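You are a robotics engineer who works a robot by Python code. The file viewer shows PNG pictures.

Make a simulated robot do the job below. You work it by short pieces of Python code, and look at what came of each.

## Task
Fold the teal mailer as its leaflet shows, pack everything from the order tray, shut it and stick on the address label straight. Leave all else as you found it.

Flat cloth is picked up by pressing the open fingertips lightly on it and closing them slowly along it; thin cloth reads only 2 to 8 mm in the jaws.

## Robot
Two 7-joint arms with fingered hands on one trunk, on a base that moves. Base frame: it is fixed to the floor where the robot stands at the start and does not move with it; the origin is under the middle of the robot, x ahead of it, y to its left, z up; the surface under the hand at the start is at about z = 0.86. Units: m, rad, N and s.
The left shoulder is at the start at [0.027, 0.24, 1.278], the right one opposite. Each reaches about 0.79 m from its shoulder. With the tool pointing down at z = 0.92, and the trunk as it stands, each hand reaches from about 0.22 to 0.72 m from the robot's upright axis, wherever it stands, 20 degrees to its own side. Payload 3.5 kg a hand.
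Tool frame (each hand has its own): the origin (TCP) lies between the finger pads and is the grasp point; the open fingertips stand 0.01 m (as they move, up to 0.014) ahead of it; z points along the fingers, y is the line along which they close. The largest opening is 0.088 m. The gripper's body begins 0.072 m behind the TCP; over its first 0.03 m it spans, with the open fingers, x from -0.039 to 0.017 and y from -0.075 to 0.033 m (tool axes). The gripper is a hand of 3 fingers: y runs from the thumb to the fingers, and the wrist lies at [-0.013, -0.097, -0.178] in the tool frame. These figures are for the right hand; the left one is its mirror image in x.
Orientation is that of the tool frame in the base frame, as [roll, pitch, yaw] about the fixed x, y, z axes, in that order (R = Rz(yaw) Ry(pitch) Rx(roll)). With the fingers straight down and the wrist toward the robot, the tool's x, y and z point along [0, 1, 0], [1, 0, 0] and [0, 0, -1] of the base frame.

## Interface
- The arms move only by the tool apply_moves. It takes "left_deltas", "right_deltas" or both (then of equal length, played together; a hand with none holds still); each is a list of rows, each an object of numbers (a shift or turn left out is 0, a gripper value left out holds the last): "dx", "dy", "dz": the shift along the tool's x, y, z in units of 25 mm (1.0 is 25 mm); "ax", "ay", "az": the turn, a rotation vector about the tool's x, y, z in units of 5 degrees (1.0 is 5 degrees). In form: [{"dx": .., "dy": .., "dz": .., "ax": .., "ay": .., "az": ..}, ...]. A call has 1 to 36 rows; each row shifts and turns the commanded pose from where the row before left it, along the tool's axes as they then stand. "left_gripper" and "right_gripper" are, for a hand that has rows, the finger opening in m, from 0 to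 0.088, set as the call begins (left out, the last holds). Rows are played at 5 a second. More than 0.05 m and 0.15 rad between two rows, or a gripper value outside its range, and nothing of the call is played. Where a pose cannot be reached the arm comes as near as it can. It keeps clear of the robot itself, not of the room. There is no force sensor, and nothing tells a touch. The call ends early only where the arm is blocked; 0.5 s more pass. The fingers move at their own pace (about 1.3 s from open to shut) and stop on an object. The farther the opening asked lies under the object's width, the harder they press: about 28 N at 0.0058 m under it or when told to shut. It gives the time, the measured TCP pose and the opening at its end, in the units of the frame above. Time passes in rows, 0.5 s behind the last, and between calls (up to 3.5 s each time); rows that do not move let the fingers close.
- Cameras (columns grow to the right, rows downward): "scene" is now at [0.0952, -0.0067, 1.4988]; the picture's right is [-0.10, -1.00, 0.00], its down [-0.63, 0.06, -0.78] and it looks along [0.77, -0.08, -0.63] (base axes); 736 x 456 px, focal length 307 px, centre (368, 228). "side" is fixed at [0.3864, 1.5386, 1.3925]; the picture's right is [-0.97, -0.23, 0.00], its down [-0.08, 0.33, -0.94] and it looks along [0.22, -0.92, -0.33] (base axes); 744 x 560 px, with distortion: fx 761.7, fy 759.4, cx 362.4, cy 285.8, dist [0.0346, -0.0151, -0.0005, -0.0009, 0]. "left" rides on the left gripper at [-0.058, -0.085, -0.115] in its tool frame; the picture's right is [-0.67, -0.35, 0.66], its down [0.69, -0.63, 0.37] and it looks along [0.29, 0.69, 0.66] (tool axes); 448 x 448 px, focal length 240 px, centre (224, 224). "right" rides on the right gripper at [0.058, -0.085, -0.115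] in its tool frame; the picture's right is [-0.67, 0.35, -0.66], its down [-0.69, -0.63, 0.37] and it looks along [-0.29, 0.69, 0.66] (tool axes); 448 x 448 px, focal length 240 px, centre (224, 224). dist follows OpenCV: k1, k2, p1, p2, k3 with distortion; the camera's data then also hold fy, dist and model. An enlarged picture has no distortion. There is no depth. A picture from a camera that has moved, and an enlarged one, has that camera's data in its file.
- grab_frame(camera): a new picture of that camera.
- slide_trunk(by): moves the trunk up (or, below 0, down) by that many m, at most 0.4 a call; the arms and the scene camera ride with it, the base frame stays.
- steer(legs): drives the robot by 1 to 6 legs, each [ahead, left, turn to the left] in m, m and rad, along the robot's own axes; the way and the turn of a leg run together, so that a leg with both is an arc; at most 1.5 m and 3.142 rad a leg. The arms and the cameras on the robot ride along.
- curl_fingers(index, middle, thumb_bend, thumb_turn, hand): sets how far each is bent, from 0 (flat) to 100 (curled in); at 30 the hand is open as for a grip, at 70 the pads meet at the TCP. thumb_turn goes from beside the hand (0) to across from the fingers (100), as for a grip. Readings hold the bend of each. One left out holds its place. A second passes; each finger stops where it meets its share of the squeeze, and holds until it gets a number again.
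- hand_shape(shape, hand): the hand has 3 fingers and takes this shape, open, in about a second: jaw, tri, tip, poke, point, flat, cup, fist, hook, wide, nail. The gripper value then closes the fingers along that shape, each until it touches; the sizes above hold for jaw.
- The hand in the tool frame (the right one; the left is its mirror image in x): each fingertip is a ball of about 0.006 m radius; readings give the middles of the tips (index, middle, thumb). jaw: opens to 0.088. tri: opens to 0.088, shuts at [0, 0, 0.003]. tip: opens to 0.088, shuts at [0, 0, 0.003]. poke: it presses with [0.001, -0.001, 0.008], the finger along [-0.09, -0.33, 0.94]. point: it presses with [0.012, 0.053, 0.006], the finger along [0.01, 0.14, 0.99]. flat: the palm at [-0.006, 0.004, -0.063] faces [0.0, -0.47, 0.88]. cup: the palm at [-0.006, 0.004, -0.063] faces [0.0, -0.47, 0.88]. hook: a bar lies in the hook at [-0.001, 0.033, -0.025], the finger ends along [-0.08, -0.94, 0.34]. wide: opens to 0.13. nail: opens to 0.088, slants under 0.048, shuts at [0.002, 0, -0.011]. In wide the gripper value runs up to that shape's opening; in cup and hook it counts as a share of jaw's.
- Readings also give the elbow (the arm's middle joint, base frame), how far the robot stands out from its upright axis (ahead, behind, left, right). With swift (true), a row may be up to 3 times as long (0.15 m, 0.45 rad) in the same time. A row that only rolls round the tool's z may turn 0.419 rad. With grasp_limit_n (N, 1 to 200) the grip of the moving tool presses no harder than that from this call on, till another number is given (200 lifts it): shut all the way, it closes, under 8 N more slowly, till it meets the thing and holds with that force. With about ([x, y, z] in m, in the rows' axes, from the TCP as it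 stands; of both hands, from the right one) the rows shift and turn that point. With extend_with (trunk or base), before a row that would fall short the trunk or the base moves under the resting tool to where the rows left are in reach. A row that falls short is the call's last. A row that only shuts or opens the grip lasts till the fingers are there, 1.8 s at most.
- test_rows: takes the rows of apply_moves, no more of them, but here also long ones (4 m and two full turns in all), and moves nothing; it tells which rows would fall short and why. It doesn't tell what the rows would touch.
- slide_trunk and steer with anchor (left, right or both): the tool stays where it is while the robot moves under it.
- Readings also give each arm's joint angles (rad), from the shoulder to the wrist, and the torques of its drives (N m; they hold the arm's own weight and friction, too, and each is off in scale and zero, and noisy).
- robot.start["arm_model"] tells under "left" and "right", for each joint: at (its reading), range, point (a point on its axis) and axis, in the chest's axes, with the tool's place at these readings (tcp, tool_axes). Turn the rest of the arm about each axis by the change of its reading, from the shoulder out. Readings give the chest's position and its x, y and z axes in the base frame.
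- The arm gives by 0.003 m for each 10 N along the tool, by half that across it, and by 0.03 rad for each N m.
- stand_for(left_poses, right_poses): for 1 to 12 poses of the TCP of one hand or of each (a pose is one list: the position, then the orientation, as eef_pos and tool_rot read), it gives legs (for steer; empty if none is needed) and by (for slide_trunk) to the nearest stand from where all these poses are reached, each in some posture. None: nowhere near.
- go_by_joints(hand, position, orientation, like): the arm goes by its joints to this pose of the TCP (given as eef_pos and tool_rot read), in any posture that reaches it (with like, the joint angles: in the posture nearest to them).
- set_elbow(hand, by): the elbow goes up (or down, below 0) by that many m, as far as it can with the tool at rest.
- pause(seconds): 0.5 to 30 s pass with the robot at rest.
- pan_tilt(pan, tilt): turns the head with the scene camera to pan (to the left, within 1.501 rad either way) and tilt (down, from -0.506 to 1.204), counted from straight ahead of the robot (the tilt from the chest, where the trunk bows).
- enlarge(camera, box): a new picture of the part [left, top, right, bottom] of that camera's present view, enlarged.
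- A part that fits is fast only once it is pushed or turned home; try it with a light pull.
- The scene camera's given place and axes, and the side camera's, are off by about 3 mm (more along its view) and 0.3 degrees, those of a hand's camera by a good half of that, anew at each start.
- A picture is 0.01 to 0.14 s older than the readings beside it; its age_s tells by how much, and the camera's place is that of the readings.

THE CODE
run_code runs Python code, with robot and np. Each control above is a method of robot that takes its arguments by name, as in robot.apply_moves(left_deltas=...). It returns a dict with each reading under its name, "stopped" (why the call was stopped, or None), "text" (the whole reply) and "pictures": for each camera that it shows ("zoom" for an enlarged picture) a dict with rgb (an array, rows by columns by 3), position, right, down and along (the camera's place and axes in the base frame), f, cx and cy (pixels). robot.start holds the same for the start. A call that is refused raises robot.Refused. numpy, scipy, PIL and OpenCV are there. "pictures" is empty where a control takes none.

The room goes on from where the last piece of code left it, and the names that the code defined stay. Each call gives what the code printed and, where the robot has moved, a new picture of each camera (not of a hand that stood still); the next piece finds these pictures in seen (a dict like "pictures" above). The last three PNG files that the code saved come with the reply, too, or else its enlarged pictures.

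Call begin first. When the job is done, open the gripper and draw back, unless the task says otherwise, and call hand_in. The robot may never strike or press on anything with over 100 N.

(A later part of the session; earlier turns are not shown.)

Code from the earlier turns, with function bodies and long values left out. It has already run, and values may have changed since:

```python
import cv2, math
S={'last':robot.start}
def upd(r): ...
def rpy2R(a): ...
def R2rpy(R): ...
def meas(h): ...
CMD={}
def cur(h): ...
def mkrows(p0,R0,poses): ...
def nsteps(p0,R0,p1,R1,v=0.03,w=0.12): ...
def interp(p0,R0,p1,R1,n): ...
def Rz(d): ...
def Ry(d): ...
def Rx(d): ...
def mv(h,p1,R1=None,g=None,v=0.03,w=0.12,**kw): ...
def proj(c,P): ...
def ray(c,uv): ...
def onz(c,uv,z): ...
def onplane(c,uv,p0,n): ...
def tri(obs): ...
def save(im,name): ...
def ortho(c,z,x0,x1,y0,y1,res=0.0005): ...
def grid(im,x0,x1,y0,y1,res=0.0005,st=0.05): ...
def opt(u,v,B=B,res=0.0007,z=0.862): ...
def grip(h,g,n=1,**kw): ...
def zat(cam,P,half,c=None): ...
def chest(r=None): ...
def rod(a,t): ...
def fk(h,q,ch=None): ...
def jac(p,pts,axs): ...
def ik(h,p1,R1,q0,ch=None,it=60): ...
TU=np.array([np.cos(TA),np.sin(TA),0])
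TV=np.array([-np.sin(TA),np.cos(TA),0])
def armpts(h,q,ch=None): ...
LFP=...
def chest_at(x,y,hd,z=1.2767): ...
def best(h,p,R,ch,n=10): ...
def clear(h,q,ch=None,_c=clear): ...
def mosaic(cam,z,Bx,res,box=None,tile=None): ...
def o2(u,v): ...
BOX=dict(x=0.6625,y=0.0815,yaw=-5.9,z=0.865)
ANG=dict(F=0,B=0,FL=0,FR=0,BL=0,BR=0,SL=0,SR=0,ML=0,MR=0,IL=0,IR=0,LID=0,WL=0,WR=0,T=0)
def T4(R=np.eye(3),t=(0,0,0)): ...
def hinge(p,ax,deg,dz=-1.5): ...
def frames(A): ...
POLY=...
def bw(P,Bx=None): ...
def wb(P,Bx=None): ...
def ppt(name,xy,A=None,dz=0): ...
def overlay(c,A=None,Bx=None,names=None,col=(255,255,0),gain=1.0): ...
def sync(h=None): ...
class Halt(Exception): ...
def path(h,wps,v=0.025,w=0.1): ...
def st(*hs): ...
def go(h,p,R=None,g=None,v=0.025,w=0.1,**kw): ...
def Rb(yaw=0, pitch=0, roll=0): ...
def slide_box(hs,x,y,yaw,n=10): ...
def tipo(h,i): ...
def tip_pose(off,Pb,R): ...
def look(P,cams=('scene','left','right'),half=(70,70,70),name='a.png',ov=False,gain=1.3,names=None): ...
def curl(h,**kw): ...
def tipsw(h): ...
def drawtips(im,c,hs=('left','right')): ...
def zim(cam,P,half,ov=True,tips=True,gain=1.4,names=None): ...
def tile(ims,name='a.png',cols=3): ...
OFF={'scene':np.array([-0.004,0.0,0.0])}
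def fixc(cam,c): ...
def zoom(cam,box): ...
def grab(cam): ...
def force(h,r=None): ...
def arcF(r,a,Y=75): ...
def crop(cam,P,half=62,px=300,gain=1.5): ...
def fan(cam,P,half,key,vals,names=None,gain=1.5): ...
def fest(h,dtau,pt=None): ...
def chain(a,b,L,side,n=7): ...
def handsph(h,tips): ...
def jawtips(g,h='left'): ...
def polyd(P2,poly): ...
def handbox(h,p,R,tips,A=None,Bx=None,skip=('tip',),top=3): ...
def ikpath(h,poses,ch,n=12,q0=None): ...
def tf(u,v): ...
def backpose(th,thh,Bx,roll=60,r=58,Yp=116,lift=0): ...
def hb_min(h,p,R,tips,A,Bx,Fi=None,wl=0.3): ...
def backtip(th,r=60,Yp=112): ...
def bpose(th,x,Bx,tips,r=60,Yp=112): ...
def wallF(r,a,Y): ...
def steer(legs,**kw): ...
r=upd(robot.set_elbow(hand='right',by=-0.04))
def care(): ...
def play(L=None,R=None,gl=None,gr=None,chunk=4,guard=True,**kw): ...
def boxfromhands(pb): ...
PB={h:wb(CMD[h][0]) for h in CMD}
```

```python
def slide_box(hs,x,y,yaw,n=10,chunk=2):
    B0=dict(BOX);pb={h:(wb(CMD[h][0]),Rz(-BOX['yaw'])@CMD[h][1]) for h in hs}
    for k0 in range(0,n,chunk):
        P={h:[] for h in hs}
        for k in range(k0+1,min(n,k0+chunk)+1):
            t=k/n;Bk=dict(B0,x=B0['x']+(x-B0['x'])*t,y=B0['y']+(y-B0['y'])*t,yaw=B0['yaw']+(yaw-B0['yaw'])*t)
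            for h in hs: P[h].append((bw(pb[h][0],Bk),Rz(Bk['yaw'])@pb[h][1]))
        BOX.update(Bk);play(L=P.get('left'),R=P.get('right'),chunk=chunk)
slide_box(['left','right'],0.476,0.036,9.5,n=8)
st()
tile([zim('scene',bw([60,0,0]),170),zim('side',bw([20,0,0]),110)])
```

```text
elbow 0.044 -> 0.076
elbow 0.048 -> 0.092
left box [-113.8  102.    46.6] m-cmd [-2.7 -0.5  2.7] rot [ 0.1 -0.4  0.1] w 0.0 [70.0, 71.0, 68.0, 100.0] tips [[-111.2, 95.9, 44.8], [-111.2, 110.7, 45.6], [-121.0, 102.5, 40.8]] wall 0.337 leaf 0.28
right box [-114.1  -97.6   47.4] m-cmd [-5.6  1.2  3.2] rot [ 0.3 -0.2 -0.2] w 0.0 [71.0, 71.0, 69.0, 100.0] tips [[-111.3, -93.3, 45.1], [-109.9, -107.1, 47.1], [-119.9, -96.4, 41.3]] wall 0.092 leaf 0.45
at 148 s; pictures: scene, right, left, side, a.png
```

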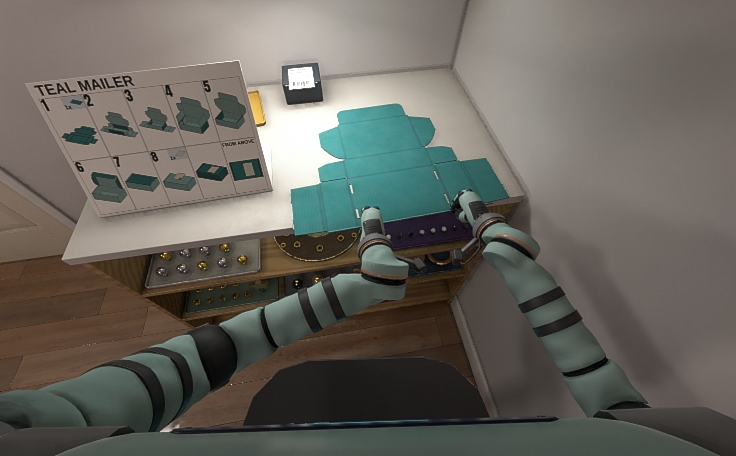

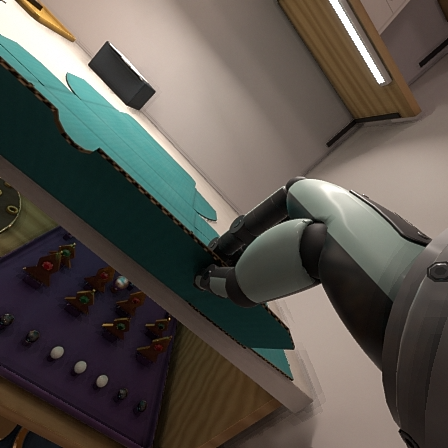

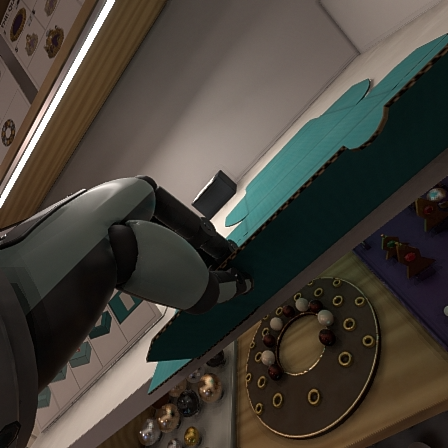

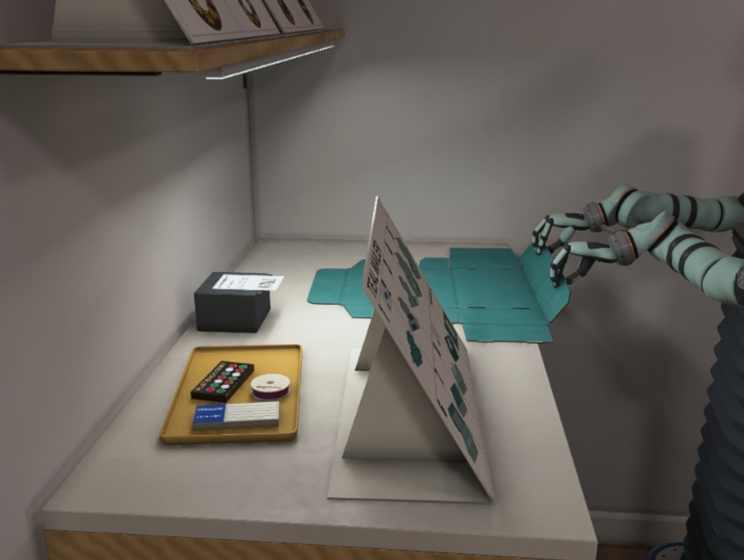

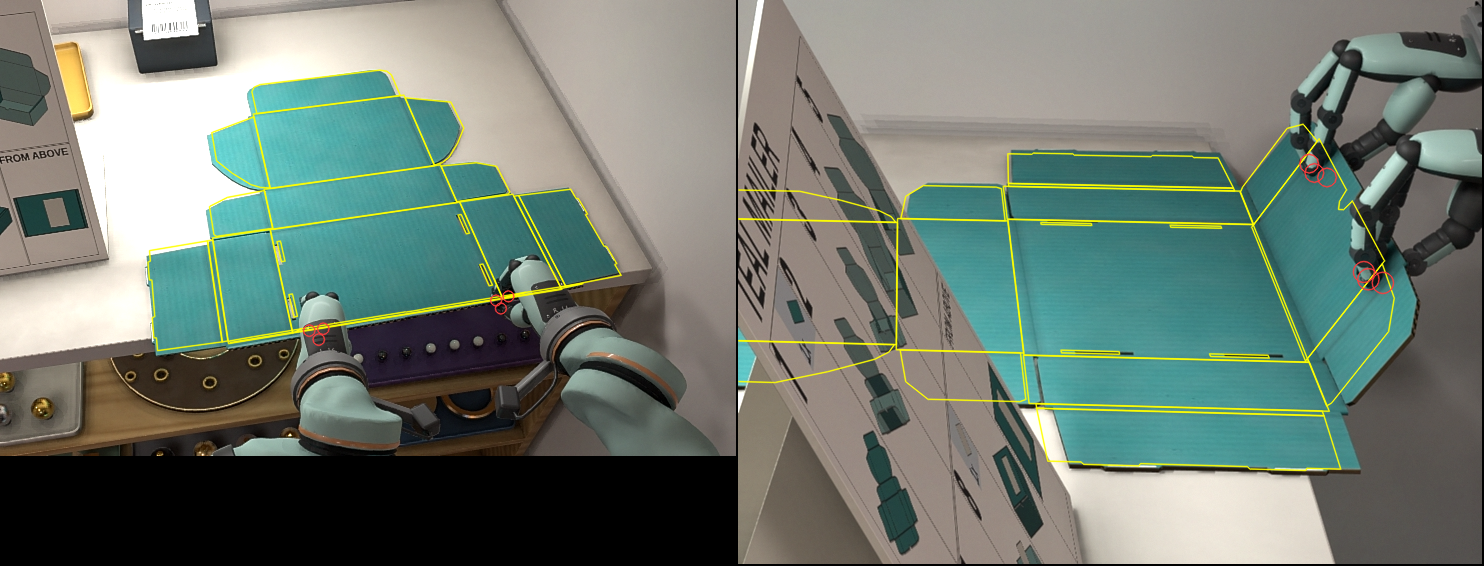

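```python
from scipy.optimize import least_squares
from scipy.ndimage import map_coordinates
def free_samples(step=7):
    out=[]
    for n,pl in POLY.items():
        pl=np.array(pl,float);cen=pl.mean(0)
        for a,b in zip(pl,np.roll(pl,-1,0)):
            L=np.linalg.norm(b-a)
            if L<8: continue
            d=(b-a)/L;nn=np.array([d[1],-d[0]])
            if polyd(((a+b)/2+nn*0.3)[None],pl)[0]==0: nn=-nn
            for t in np.arange(3,L-2,step):
                p=a+d*t
                if any(polyd((p+nn*0.4)[None],q)[0]==0 for m,q in POLY.items() if m!=n): continue
                out.append((n,p,d,nn))
    return out
FS=free_samples();FSn=np.array([f[0] for f in FS]);FSp=np.array([f[1] for f in FS]);FSd=np.array([f[2] for f in FS]);FSo=np.array([f[3] for f in FS])
def fs3(A,Bx,xy,dz):
    Fr=frames(A);P=np.zeros((len(xy),3))
    for n in POLY:
        m=FSn==n
        if m.any(): P[m]=np.c_[xy[m],dz[m]]@Fr[n][:3,:3].T+Fr[n][:3,3]
    return bw(P,Bx)
def hits(c,W,A,Bx,own,far=False):
    Fr=frames(A);o=wb(c['position'],Bx);Pb=wb(W,Bx);hit=np.zeros(len(W),bool)
    for n,pl in POLY.items():
        M=np.linalg.inv(Fr[n]);oo=M[:3,:3]@o+M[:3,3];Q=Pb@M[:3,:3].T+M[:3,3]
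        t=(-1.5-oo[2])/(Q[:,2]-oo[2]+1e-9);X=oo+(Q-oo)*t[:,None]
        hit|=(t>0)&(far|(t<0.99))&(polyd(X[:,:2],pl)==0)&(own!=n)
    return hit
def tealness(rgb):
    f=cv2.GaussianBlur(rgb.astype(np.float32),(0,0),0.8);return ((f[...,1]+f[...,2])/2-f[...,0])/((f[...,1]+f[...,2])/2+6)
def fit(cs,keys=('x','y','yaw'),names=None,win=(10,5,3),commit=True):
    A=dict(ANG);Bx=dict(BOX);T=[tealness(c['rgb']) for c in cs]
    sc={k:(0.001 if k in('x','y','z') else 1.0) for k in keys}
    def setv(v):
        a,b=dict(A),dict(Bx)
        for k,d in zip(keys,v):
            if k in a: a[k]+=d
            else: b[k]=b.get(k,0)+d*sc[k]
        return a,b
    for wmm in win:
        obs=[]
        for c,t in zip(cs,T):
            Fr=frames(A);o=wb(c['position'],Bx);side={n:(np.linalg.inv(M)@np.r_[o,1])[2]>-1.5 for n,M in Fr.items()}
            dz=np.array([0. if side[n] else -3. for n in FSn])
            W=fs3(A,Bx,FSp,dz);dep=(W-c['position'])@c['along'];ok=dep>0.03
            ok&=~hits(c,fs3(A,Bx,FSp+FSo*3,dz),A,Bx,FSn,far=True)
            if names: ok&=np.isin(FSn,names)
            uv=proj(c,W);tg=proj(c,fs3(A,Bx,FSp+FSd,dz))-uv;ov=proj(c,fs3(A,Bx,FSp+FSo,dz))-uv
            nn=np.c_[tg[:,1],-tg[:,0]];nn/=np.linalg.norm(nn,axis=1)[:,None]+1e-9;s=(nn*ov).sum(1);nn*=np.sign(s)[:,None]
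            ppm=c['f']*0.001/np.maximum(dep,0.03);ok&=np.abs(s)>0.15*ppm
            H,Wd=t.shape;ok&=(uv[:,0]>5)&(uv[:,0]<Wd-5)&(uv[:,1]>5)&(uv[:,1]<H-5)
            idx=[];tg_=[]
            for i in np.where(ok)[0]:
                ds=np.arange(-wmm*ppm[i]-2,wmm*ppm[i]+2,0.5);pp=uv[i]+ds[:,None]*nn[i]
                v=map_coordinates(t,[pp[:,1]-0.5,pp[:,0]-0.5],order=1,mode='nearest');k=np.where((v[:-1]>0.3)&(v[1:]<=0.3))[0]
                k=[j for j in k if v[max(j-5,0)]>0.38 and v[min(j+7,len(v)-1)]<0.12]
                if len(k): j=min(k,key=lambda j:abs(ds[j]));idx.append(i);tg_.append(pp[j]+0.25*nn[i])
            obs.append((c,dz,np.array(idx,int),np.array(tg_).reshape(-1,2),nn,ppm))
        def res(v):
            a,b=setv(v);r=[np.array(v)*0.02]
            for c,dz,idx,tg_,nn,ppm in obs:
                if len(idx): r.append(((proj(c,fs3(a,b,FSp,dz)[idx])-tg_)*nn[idx]).sum(1)/ppm[idx])
            return np.concatenate(r)
        o=least_squares(res,np.zeros(len(keys)),loss='soft_l1',f_scale=0.7,diff_step=None,max_nfev=12);A,Bx=setv(o.x)
    cnt={n:int(sum((FSn[ob[2]]==n).sum() for ob in obs)) for n in POLY}
    print('fit',{k:round(float(A[k] if k in A else Bx[k]),4 if k in 'xyz' else 1) for k in keys},'med res mm',np.median(np.abs(o.fun[len(keys):])).round(2),{k:v for k,v in cnt.items() if v})
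    if commit: ANG.update(A);BOX.update(Bx)
    return A,Bx
z1=zat('scene',bw([60,0,0]),150);z2=zat('side',bw([20,0,0]),110)
fit([z1],commit=False);fit([z2],('x','y','yaw','F'),commit=False)
fit([z1,z2],('x','y','yaw','F'))
tile([overlay(z1),overlay(z2)])
```

```text
fit {'x': 0.4724, 'y': 0.0366, 'yaw': 10.6} med res mm 0.44 {'LID': 4, 'T': 44, 'BL': 18, 'SL': 11, 'IL': 38, 'WL': 30, 'BR': 18, 'SR': 3, 'IR': 37, 'WR': 29}
fit {'x': 0.47, 'y': 0.0314, 'yaw': 10.3, 'F': 52.9} med res mm 0.54 {'F': 22, 'BL': 2, 'FL': 18, 'IL': 38, 'BR': 18, 'FR': 6, 'SR': 2, 'IR': 39}
fit {'x': 0.4713, 'y': 0.0362, 'yaw': 10.6, 'F': 51.7} med res mm 0.82 {'F': 23, 'LID': 4, 'T': 44, 'BL': 20, 'FL': 18, 'SL': 1, 'IL': 77, 'WL': 31, 'BR': 35, 'FR': 6, 'SR': 3, 'IR': 75, 'WR': 29}
at 148 s; pictures: a.png
```

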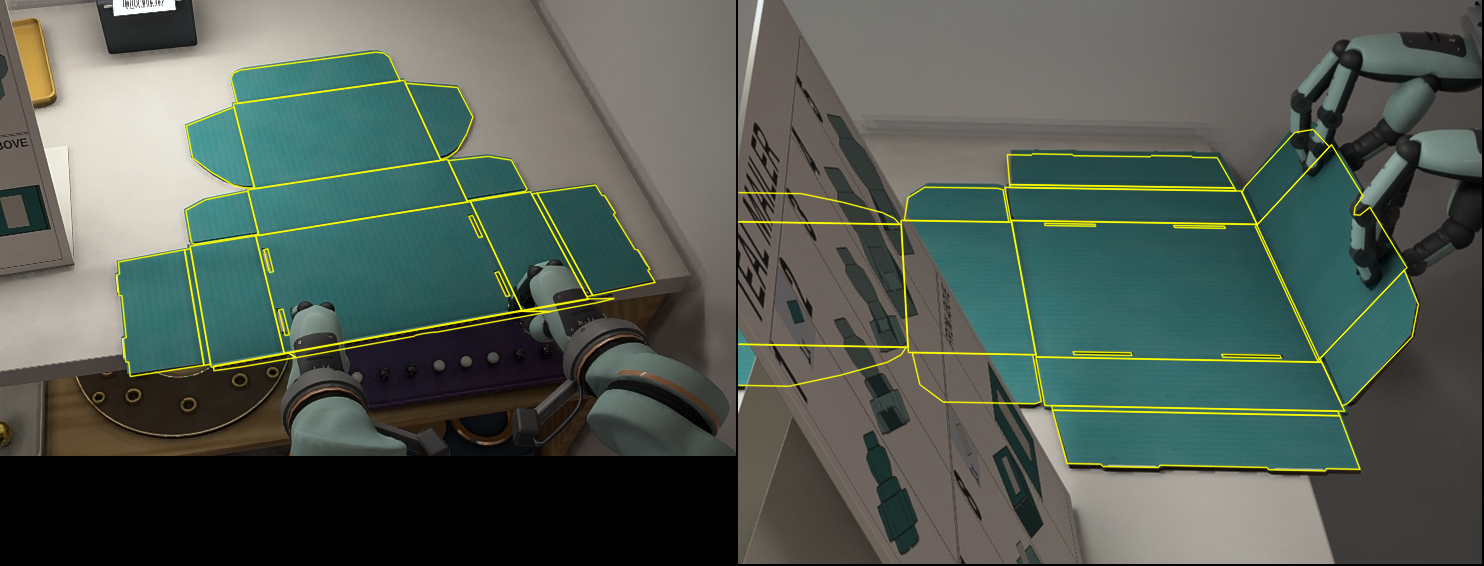

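```python
OFF['side']=np.array([0.002,0.002,-0.001]);sync()
play(L=[CMD['left']]*3,R=[CMD['right']]*3,gl=0.04,gr=0.04,grasp_limit_n=200)
up=np.array([-0.01,0,0.06])
play(L=path('left',[(CMD['left'][0]+up,None)]),R=path('right',[(CMD['right'][0]+up,None)]),chunk=2)
play(L=path('left',[(bw([-90,200,170]),Rb(-20,10))]),R=path('right',[(bw([-70,-50,130]),Rb(-5,15))]),chunk=2)
r=upd(robot.hand_shape(shape='flat',hand='right'));r=upd(robot.pause(seconds=1.0));print(r['right_fingertips'],r['right_bend']);st()
z1=zat('scene',bw([60,0,0]),150);z2=zat('side',bw([20,0,0]),110)
fit([z1,z2],('x','y','yaw','F'))
tile([zim('side',meas('right')[0]+[-0.02,0,0.03],85,ov=False)])
```

```text
[[0.0094, 0.08, -0.0195], [-0.008, 0.0911, -0.0178], [0.0345, 0.0476, -0.0394]] [0.0, 0.0, 32.0, 0.0]
left box [-89.9 198.5 169.2] m-cmd [ 0.3 -1.5 -0.8] rot [-0.2  0.1 -0.1] w 0.0387 [52.0, 52.0, 53.0, 100.0] tips [[-67.3, 184.8, 171.3], [-62.3, 198.1, 170.7], [-113.6, 207.8, 161.3]] wall 0.468 leaf 0.249
right box [-68.9 -50.8 129. ] m-cmd [ 1.2 -0.6 -1. ] rot [-0.2  0.1  0.3] w 0.0 [0.0, 0.0, 32.0, 0.0] tips [[3.9, -47.3, 168.4], [13.6, -65.5, 169.7], [-30.4, -19.2, 179.2]] wall 0.127 leaf 0.406
fit {'x': 0.4715, 'y': 0.0372, 'yaw': 10.4, 'F': 54.0} med res mm 0.31 {'F': 35, 'LID': 4, 'T': 44, 'BL': 10, 'FL': 18, 'SL': 1, 'IL': 59, 'WL': 30, 'BR': 20, 'FR': 18, 'SR': 1, 'IR': 38, 'WR': 18}
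at 158 s; pictures: scene, right, left, side, a.png
```

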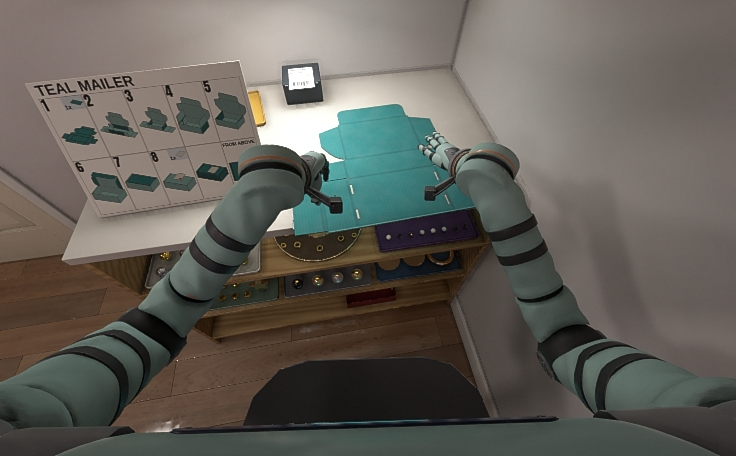

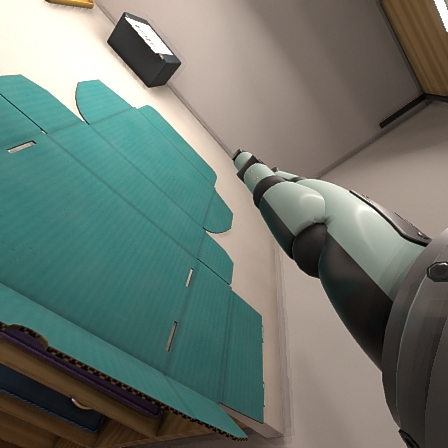

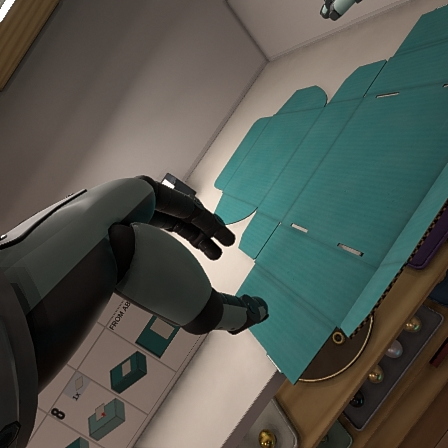

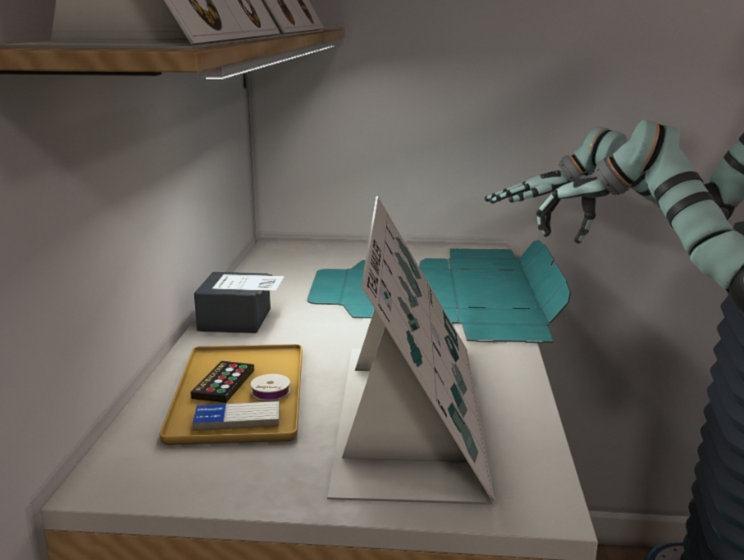

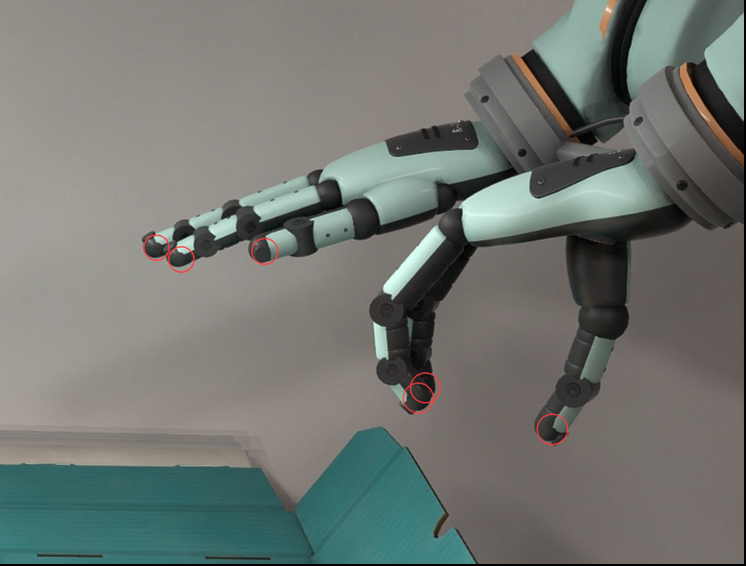

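```python
FLAT=[[0.0094,0.08,-0.0195],[-0.008,0.0911,-0.0178],[0.0345,0.0476,-0.0394]]
TJ=jawtips(0.035)
KEY={25:[33,61,17],45:[46,63,12],70:[62,64,6],95:[82,64,0],115:[98,63,-5],140:[116,62,-10]}
def bkey(th):
    ks=sorted(KEY);return [np.interp(th,ks,[KEY[k][i] for k in ks]) for i in range(3)]
LP=[bpose(th,bkey(th),BOX,TJ) for th in sorted(KEY)]
for th,(p,R) in zip(sorted(KEY),LP):
    W=p+R@[0.013,-0.097,-0.178]
    print(th,handbox('left',p,R,TJ,dict(ANG,B=th),top=4),'leaf',(np.linalg.norm(W-LFP,axis=1).min()-0.05).round(3))
LP0=(LP[0][0]+Rz(BOX['yaw'])@[-0.022,0,0.07],LP[0][1])
HOLD=None
for yaw,pit,X,Yh in ((0,0,20,-50),(0,5,20,-50),(10,4,15,-60),(15,3,10,-70)):
    R=Rb(yaw,pit);p=bw([X,Yh,6])-R@FLAT[1]
    print(yaw,pit,[handbox('right',p,R,FLAT,dict(ANG,B=b),top=4,skip=('tip','fdist','thumb','tdist')) for b in (140,)])
    if yaw==10: HOLD=(p,R)
LEV=[(bw([-113,-60,55]),Rb(0,5)),(bw([-125,-60,10]),Rb(0,5))]
def pl(ps): return [list(map(float,np.r_[p,R2rpy(R)])) for p,R in ps]
print(robot.stand_for(left_poses=pl(LP+[LP0]),right_poses=pl(LEV+[HOLD]))['text'])
for u0,v0,hd,zc in ((-0.03,0.12,0,1.2),(0.0,0.12,0,1.2),(0.03,0.12,0,1.2),(0.0,0.12,8,1.2),(0.03,0.10,8,1.2),(0.05,0.12,0,1.2767)):
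    xx,yy=tf(u0,v0);ch=chest_at(xx,yy,hd,zc);print((u0,v0,hd,zc));print('  ',ikpath('left',[LP0]+LP,ch,n=6));print('  ',ikpath('right',LEV+[HOLD],ch,n=6))
```

```text
25 [('table:fing', 5), ('WL:fing', 6), ('BL:fing', 6), ('BL:fdist', 6)] leaf 0.06
45 [('BL:fdist', 7), ('B:fdist', 8), ('BL:fing', 8), ('WL:fdist', 9)] leaf 0.077
70 [('WL:palm', 6), ('BL:fdist', 8), ('B:fdist', 8), ('WL:fdist', 11)] leaf 0.101
95 [('BL:fdist', 8), ('B:fdist', 9), ('WL:palm', 9), ('BL:palm', 12)] leaf 0.12
115 [('BL:fdist', 9), ('B:fdist', 9), ('WL:palm', 9), ('LID:fdist', 13)] leaf 0.124
140 [('BL:fdist', 9), ('B:fdist', 9), ('WL:thumb', 13), ('WL:palm', 14)] leaf 0.122
0 0 [[('T:wrist', -20), ('LID:fing', 8), ('F:flange', 9), ('F:palm', 11)]]
0 5 [[('F:palm', -1), ('F:flange', -1), ('T:wrist', 1), ('LID:fing', 12)]]
10 4 [[('T:wrist', -2), ('F:palm', -2), ('F:flange', 2), ('FR:flange', 14)]]
15 3 [[('F:palm', -1), ('T:wrist', 0), ('F:flange', 4), ('FR:flange', 7)]]
legs: [[0.225, 0.0, 0.0]]
by: 0.0
(-0.03, 0.12, 0, 1.2)
   (0.051, {'wall': 0.425, 'leaf': 0.056, 'shelf': 0.259, 'back': 0.382, 'tab': 0.021}, np.float64(0.48), array([ 1.  ,  0.1 ,  0.05,  1.01,  1.24, -1.99,  2.11]), array([ 0.26,  0.2 , -0.26,  1.57,  1.39, -0.59,  0.05]))
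   (0.056, {'wall': 0.072, 'leaf': 0.386, 'shelf': 0.529, 'back': 0.582, 'tab': 0.026}, np.float64(0.29), array([ 0.21,  0.18, -0.23,  2.22,  0.75, -1.97,  0.86]), array([ 0.25,  0.34, -0.31,  1.92,  0.76, -1.52,  0.59]))
(0.0, 0.12, 0, 1.2)
   (0.05, {'wall': 0.425, 'leaf': 0.056, 'shelf': 0.259, 'back': 0.382, 'tab': 0.02}, np.float64(0.44), array([ 0.89,  0.05,  0.06,  1.22,  1.28, -2.13,  2.24]), array([ 0.17,  0.21, -0.3 ,  1.69,  1.3 , -0.57,  0.12]))
   (0.056, {'wall': 0.069, 'leaf': 0.386, 'shelf': 0.529, 'back': 0.582, 'tab': 0.026}, np.float64(0.19), array([ 0.13,  0.18, -0.25,  2.32,  0.75, -2.  ,  0.87]), array([ 0.16,  0.36, -0.31,  2.03,  0.76, -1.54,  0.61]))
(0.03, 0.12, 0, 1.2)
   (0.051, {'wall': 0.425, 'leaf': 0.056, 'shelf': 0.259, 'back': 0.382, 'tab': 0.021}, np.float64(0.6), array([ 0.94,  0.51, -0.61,  1.41,  1.66, -1.66,  2.4 ]), array([ 0.27,  0.57, -0.69,  1.8 ,  0.46, -0.18,  1.1 ]))
   (np.float64(0.032), {'wall': 0.152, 'leaf': 0.386, 'shelf': 0.529, 'back': 0.582, 'tab': 0.026}, np.float64(0.09), array([-0.02, -0.14, -0.13,  2.42,  0.61, -2.03,  0.53]), array([ 0.01,  0.07, -0.13,  2.12,  0.7 , -1.66,  0.34]))
(0.0, 0.12, 8, 1.2)
   (0.051, {'wall': 0.425, 'leaf': 0.056, 'shelf': 0.259, 'back': 0.382, 'tab': 0.021}, np.float64(0.38), array([ 1.04, -0.02, -0.03,  0.98,  1.23, -1.96,  2.1 ]), array([ 0.29,  0.15, -0.39,  1.56,  1.38, -0.59,  0.05]))
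   (np.float64(0.027), {'wall': 0.158, 'leaf': 0.386, 'shelf': 0.529, 'back': 0.582, 'tab': 0.026}, np.float64(0.08), array([-0.01, -0.16,  0.02,  2.43,  0.61, -2.03,  0.51]), array([-0.01,  0.05,  0.02,  2.13,  0.69, -1.67,  0.32]))
(0.03, 0.1, 8, 1.2)
   (0.051, {'wall': 0.425, 'leaf': 0.056, 'shelf': 0.259, 'back': 0.382, 'tab': 0.021}, np.float64(0.39), array([ 0.9 , -0.  , -0.06,  1.23,  1.32, -2.12,  2.24]), array([ 0.18,  0.17, -0.36,  1.69,  1.37, -0.65,  0.07]))
   None
(0.05, 0.12, 0, 1.2767)
   (0.05, {'wall': 0.425, 'leaf': 0.056, 'shelf': 0.259, 'back': 0.382, 'tab': 0.02}, np.float64(0.27), array([ 0.65, -0.13,  0.15,  1.39,  1.04, -2.1 ,  2.08]), array([ 0.02,  0.17, -0.35,  1.58,  1.65, -0.47, -0.41]))
   (0.056, {'wall': 0.102, 'leaf': 0.386, 'shelf': 0.529, 'back': 0.582, 'tab': 0.026}, np.float64(0.21), array([-0.2 ,  0.11, -0.27,  2.31,  0.47, -1.58,  0.54]), array([-0.08,  0.27, -0.3 ,  1.98,  0.57, -1.26,  0.36]))
at 158 s; pictures: scene, side
```

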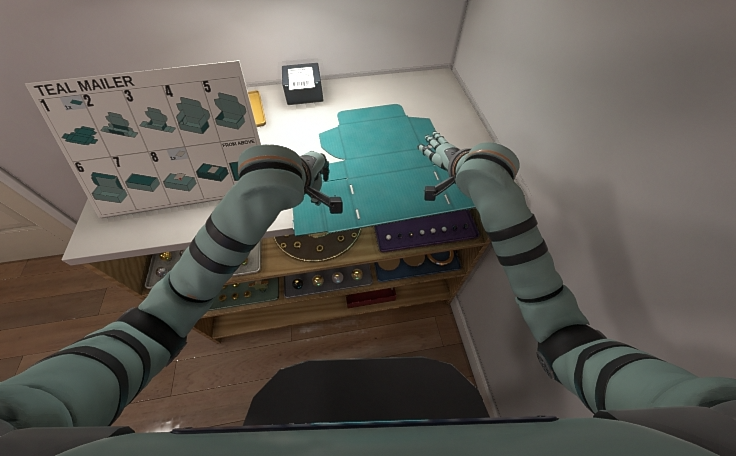

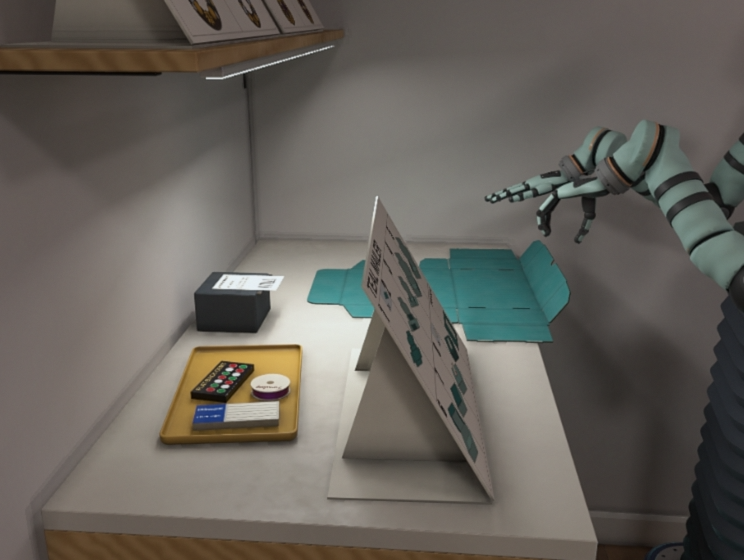

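```python
upd(robot.hand_shape(shape='jaw',hand='right'))
r=steer([[0.07,0.0,0]],anchor='both');st()
r=upd(robot.slide_trunk(by=-0.07,anchor='both'));sync();st();care()
def test(L=None,R=None):
    a={}
    if L: a['left_deltas']=mkrows(*CMD['left'],L)
    if R: a['right_deltas']=mkrows(*CMD['right'],R)
    t=robot.test_rows(**a)['text'];print('\n'.join(l for l in t.split('\n') if 'fingertips' not in l))
RP=Rb(0,32)
test(R=[(bw(wallF(110,54,-85)),RP),(bw(wallF(54,54,-85)),RP),(bw([-127,-85,0]),Rb(0,42))])
test(L=[(LP0[0]+[0,0.03,0.04],LP0[1]),LP0]+LP)
```

```text
robot [-0.0474, 0.134, -0.003]
left box [-92.1 196.9 168.9] m-cmd [0. 0. 0.] rot [0. 0. 0.] w 0.0387 [52.0, 52.0, 53.0, 100.0] tips [[-69.4, 183.3, 171.1], [-64.4, 196.6, 170.4], [-115.8, 206.1, 161.0]] wall 0.469 leaf 0.248
right box [-70.  -51.6 129.4] m-cmd [0. 0. 0.] rot [0. 0. 0.] w 0.0881 [30.0, 30.0, 33.0, 97.0] tips [[-21.8, -50.0, 140.8], [-21.4, -64.0, 139.6], [-118.6, -47.8, 115.4]] wall 0.124 leaf 0.406
left box [-91.8 196.9 169.3] m-cmd [0. 0. 0.] rot [0. 0. 0.] w 0.0387 [52.0, 52.0, 53.0, 100.0] tips [[-69.2, 183.3, 171.5], [-64.1, 196.6, 170.8], [-115.5, 206.0, 161.4]] wall 0.469 leaf 0.248
right box [-69.5 -51.4 129.9] m-cmd [0. 0. 0.] rot [0. 0. 0.] w 0.0881 [30.0, 30.0, 33.0, 97.0] tips [[-21.2, -49.8, 141.2], [-20.8, -63.8, 140.0], [-118.1, -47.6, 116.0]] wall 0.15 leaf 0.406
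every row is in reach
every row is in reach
at 163 s; pictures: scene, right, side
```

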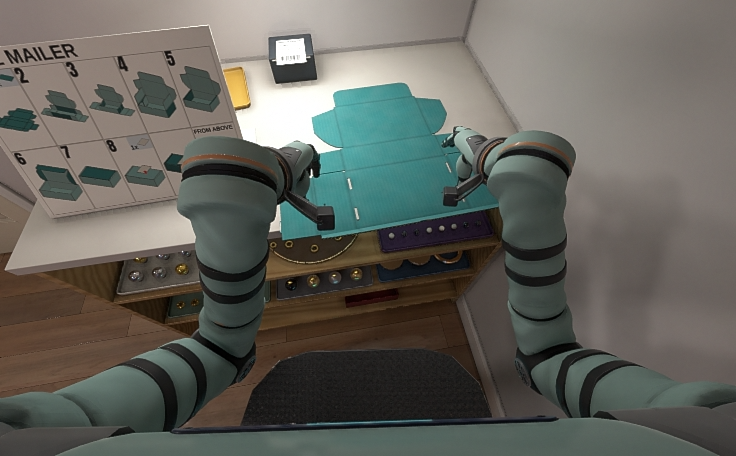

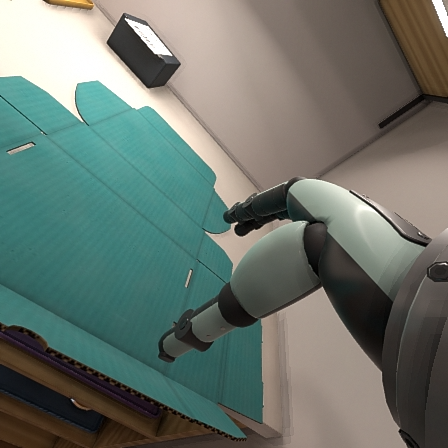

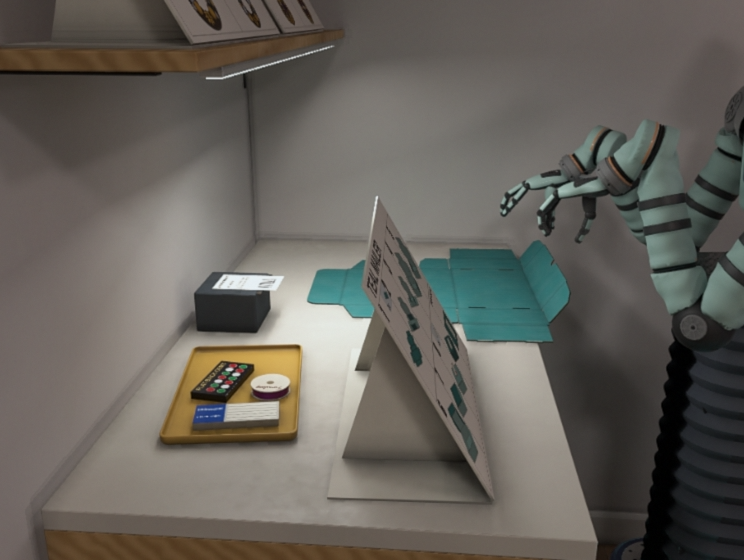

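```python
Yr=-80
play(R=path('right',[(bw(wallF(115,54,Yr)),RP),(bw(wallF(56,54,Yr)),RP)]),gr=0.04,chunk=2)
play(R=[CMD['right']]*4,gr=0.0,grasp_limit_n=10);st('right')
def lev(tau,dl=9,r=56):
    q=wallF(r,54-dl,Yr)-np.array([-57,0,-3]);q=Ry(-tau)@q+np.array([-57,0,-3]);return (bw(q),Rb(0,32+0.4*(tau+dl)))
play(R=[lev(0,5),lev(0),lev(5),lev(10),lev(15),lev(20),lev(25),lev(30)],chunk=2);st('right')
BOX0=dict(BOX)
def tilted(tau):
    c=bw(Ry(-tau)@np.array([57,0,3.])+np.array([-57,0,-3]),BOX0);return dict(BOX0,x=c[0],y=c[1],z=c[2],pitch=-tau,roll=0)
BOX.update(tilted(30));ANG.update(F=45,B=-6,LID=-3)
z1=zat('scene',bw([60,0,0]),170);z2=zat('side',bw([60,0,0]),130)
tile([overlay(z1),overlay(z2)])
```

```text
right box [-111.1  -81.    44.2] m-cmd [ 1.6 -0.7  0.4] rot [ 0.2  0.1 -0.3] w 0.0 [70.0, 71.0, 68.0, 100.0] tips [[-107.1, -74.9, 42.0], [-107.2, -89.9, 43.0], [-118.2, -80.6, 37.4]] wall 0.086 leaf 0.435
right box [-132.1  -79.9    3.1] m-cmd [-0.6 -0.   1.7] rot [ 0.3 -0.5 -0.3] w 0.0 [70.0, 70.0, 68.0, 100.0] tips [[-128.5, -75.1, 1.8], [-126.5, -88.2, 3.0], [-136.4, -80.7, -5.4]] wall 0.137 leaf 0.443
at 172 s; pictures: scene, right, side, a.png
```

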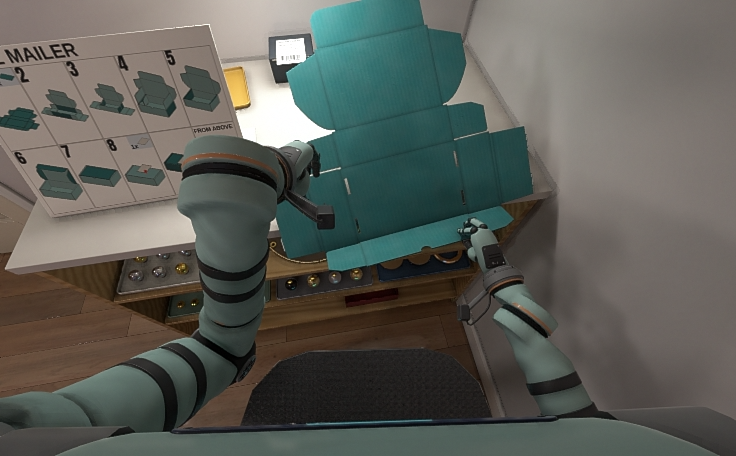

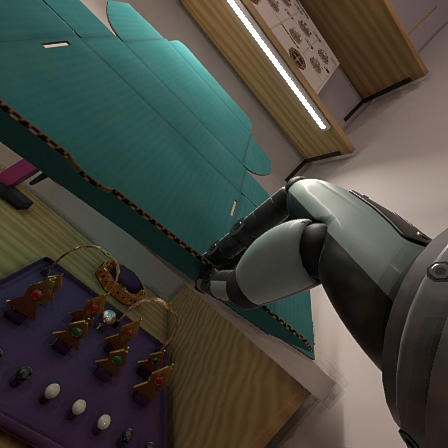

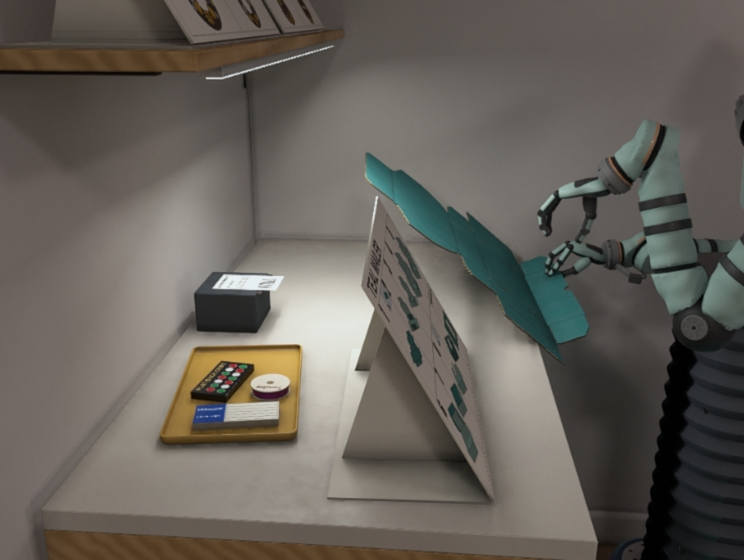

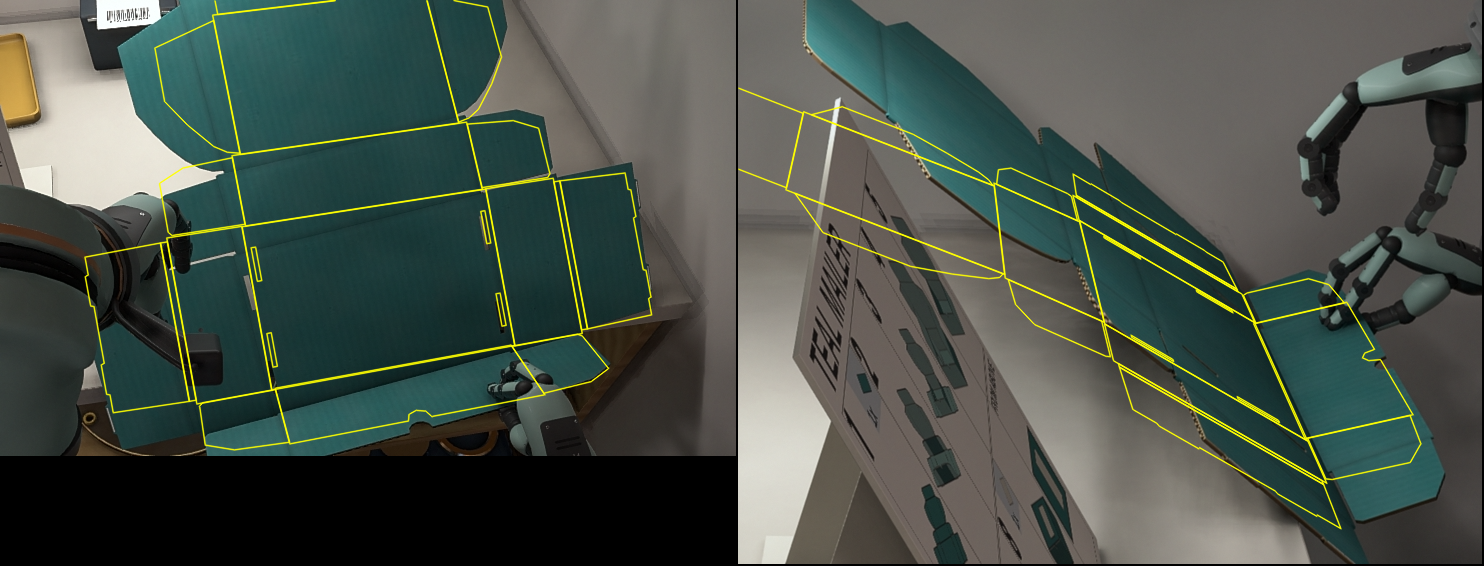

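```python
def fitpts(obs,keys,commit=True):
    A=dict(ANG);Bx=dict(BOX);sc={k:(0.001 if k in('x','y','z') else 1.0) for k in keys}
    def setv(v):
        a,b=dict(A),dict(Bx)
        for k,d in zip(keys,v):
            if k in a: a[k]+=d
            else: b[k]=b.get(k,0)+d*sc[k]
        return a,b
    def res(v):
        a,b=setv(v);return np.concatenate([proj(c,bw(ppt(n,xy,a),b))[0]-np.array(uv) for c,uv,n,xy in obs]+[np.array(v)*0.02])
    o=least_squares(res,np.zeros(len(keys)));a,b=setv(o.x)
    print('pts',{k:round(float(a[k] if k in a else b[k]),4 if k in 'xyz' else 1) for k in keys},np.abs(o.fun[:-len(keys)]).max().round(1))
    if commit: ANG.update(a);BOX.update(b)
ANG.update(B=0,LID=0)
fitpts([(z1,(632,164),'IR',(74,-273.6)),(z1,(120,445),'IL',(-74,273.6)),(z1,(121,47),'WL',(277.7,175)),(z1,(544,116),'BR',(134.5,-193.7)),(z2,(1097-738,143),'IR',(74,-273.6)),(z2,(806-738,35),'T',(358,106.7)),(z2,(1441-738,496),'FL',(-134.5,193.7))],('x','y','z','yaw','pitch','roll','F'))
fit([z1,z2],('x','y','z','yaw','pitch','roll','F','B','LID'))
tile([overlay(z1),overlay(z2)])
for P in ([-79.7,273,-3],[-79.7,0,-3],[-79.7,-273,-3]):
    w=bw(P);print(w@TU,w@TV,w[2])
```

```text
pts {'x': 0.4424, 'y': 0.04, 'z': 0.8978, 'yaw': 14.7, 'pitch': -38.3, 'roll': -3.9, 'F': 44.1} 14.8
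fit {'x': 0.441, 'y': 0.0397, 'z': 0.8899, 'yaw': 16.8, 'pitch': -40.9, 'roll': -5.5, 'F': 63.0, 'B': -2.0, 'LID': -0.9} med res mm 0.44 {'F': 53, 'LID': 2, 'T': 26, 'BL': 24, 'FL': 21, 'SL': 5, 'IL': 54, 'WL': 59, 'BR': 33, 'FR': 28, 'SR': 4, 'IR': 73, 'WR': 46}
0.36065823978525835 0.23927843349988492 0.8155108936749627
0.3845777106144914 -0.03194093787577215 0.8354335316991515
0.40849718144372443 -0.3031603092514292 0.8553561697233402
at 172 s; pictures: a.png
```

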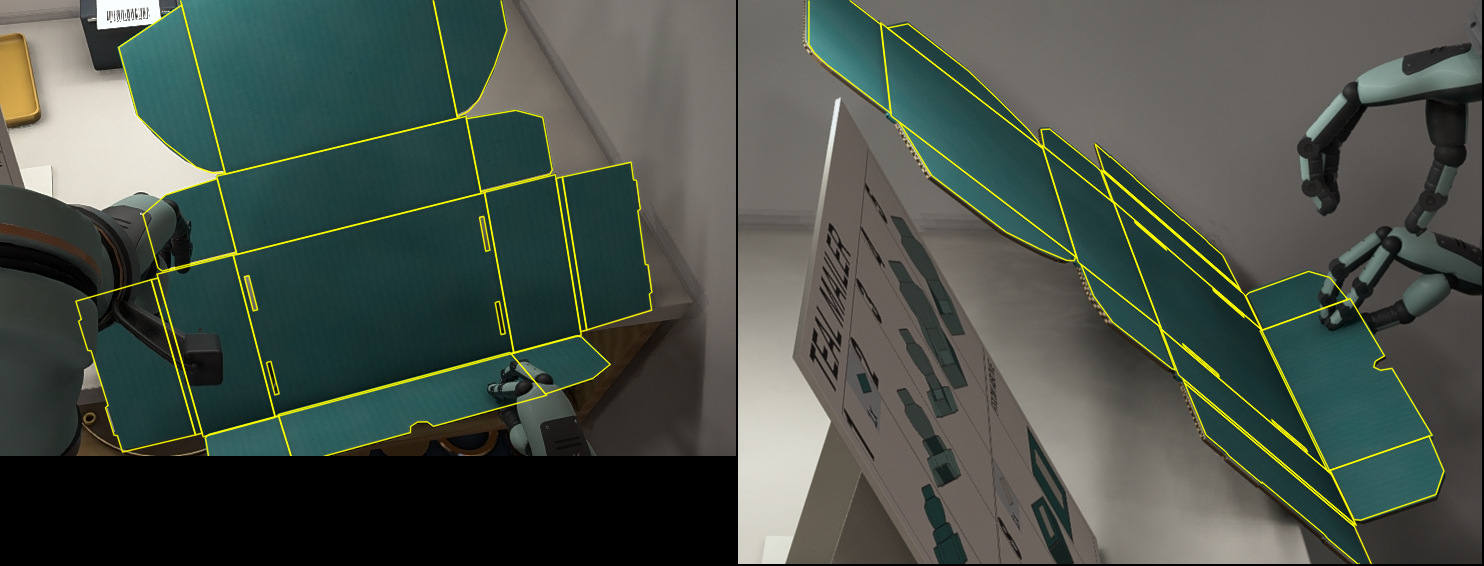

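```python
B1=dict(BOX);BOX.clear();BOX.update(BOX0)
def lev2(tau,dx): p,R=lev(tau);return (p+Rz(BOX['yaw'])@[dx,0,0],R)
P=[lev2(25,0.002),lev2(20,0.004),lev2(15,0.006),lev2(12,0.007)]
play(R=P,chunk=2)
BOX.update(B1);BOX.update(pitch=-22,roll=-3,z=0.882,x=0.458,yaw=15)
z1=zat('scene',bw([60,0,0]),170);z2=zat('side',bw([60,0,0]),130)
fit([z1,z2],('x','y','z','yaw','pitch','roll','F'),win=(25,15,8,4))
tile([overlay(z1),overlay(z2)])
```

```text
fit {'x': 0.4538, 'y': 0.0451, 'z': 0.8793, 'yaw': 17.5, 'pitch': -20.2, 'roll': -3.2, 'F': 55.6} med res mm 0.48 {'F': 61, 'LID': 6, 'T': 16, 'BL': 21, 'FL': 36, 'SL': 3, 'IL': 60, 'WL': 35, 'BR': 36, 'FR': 25, 'SR': 4, 'IR': 75, 'WR': 52}
at 174 s; pictures: scene, right, side, a.png
```

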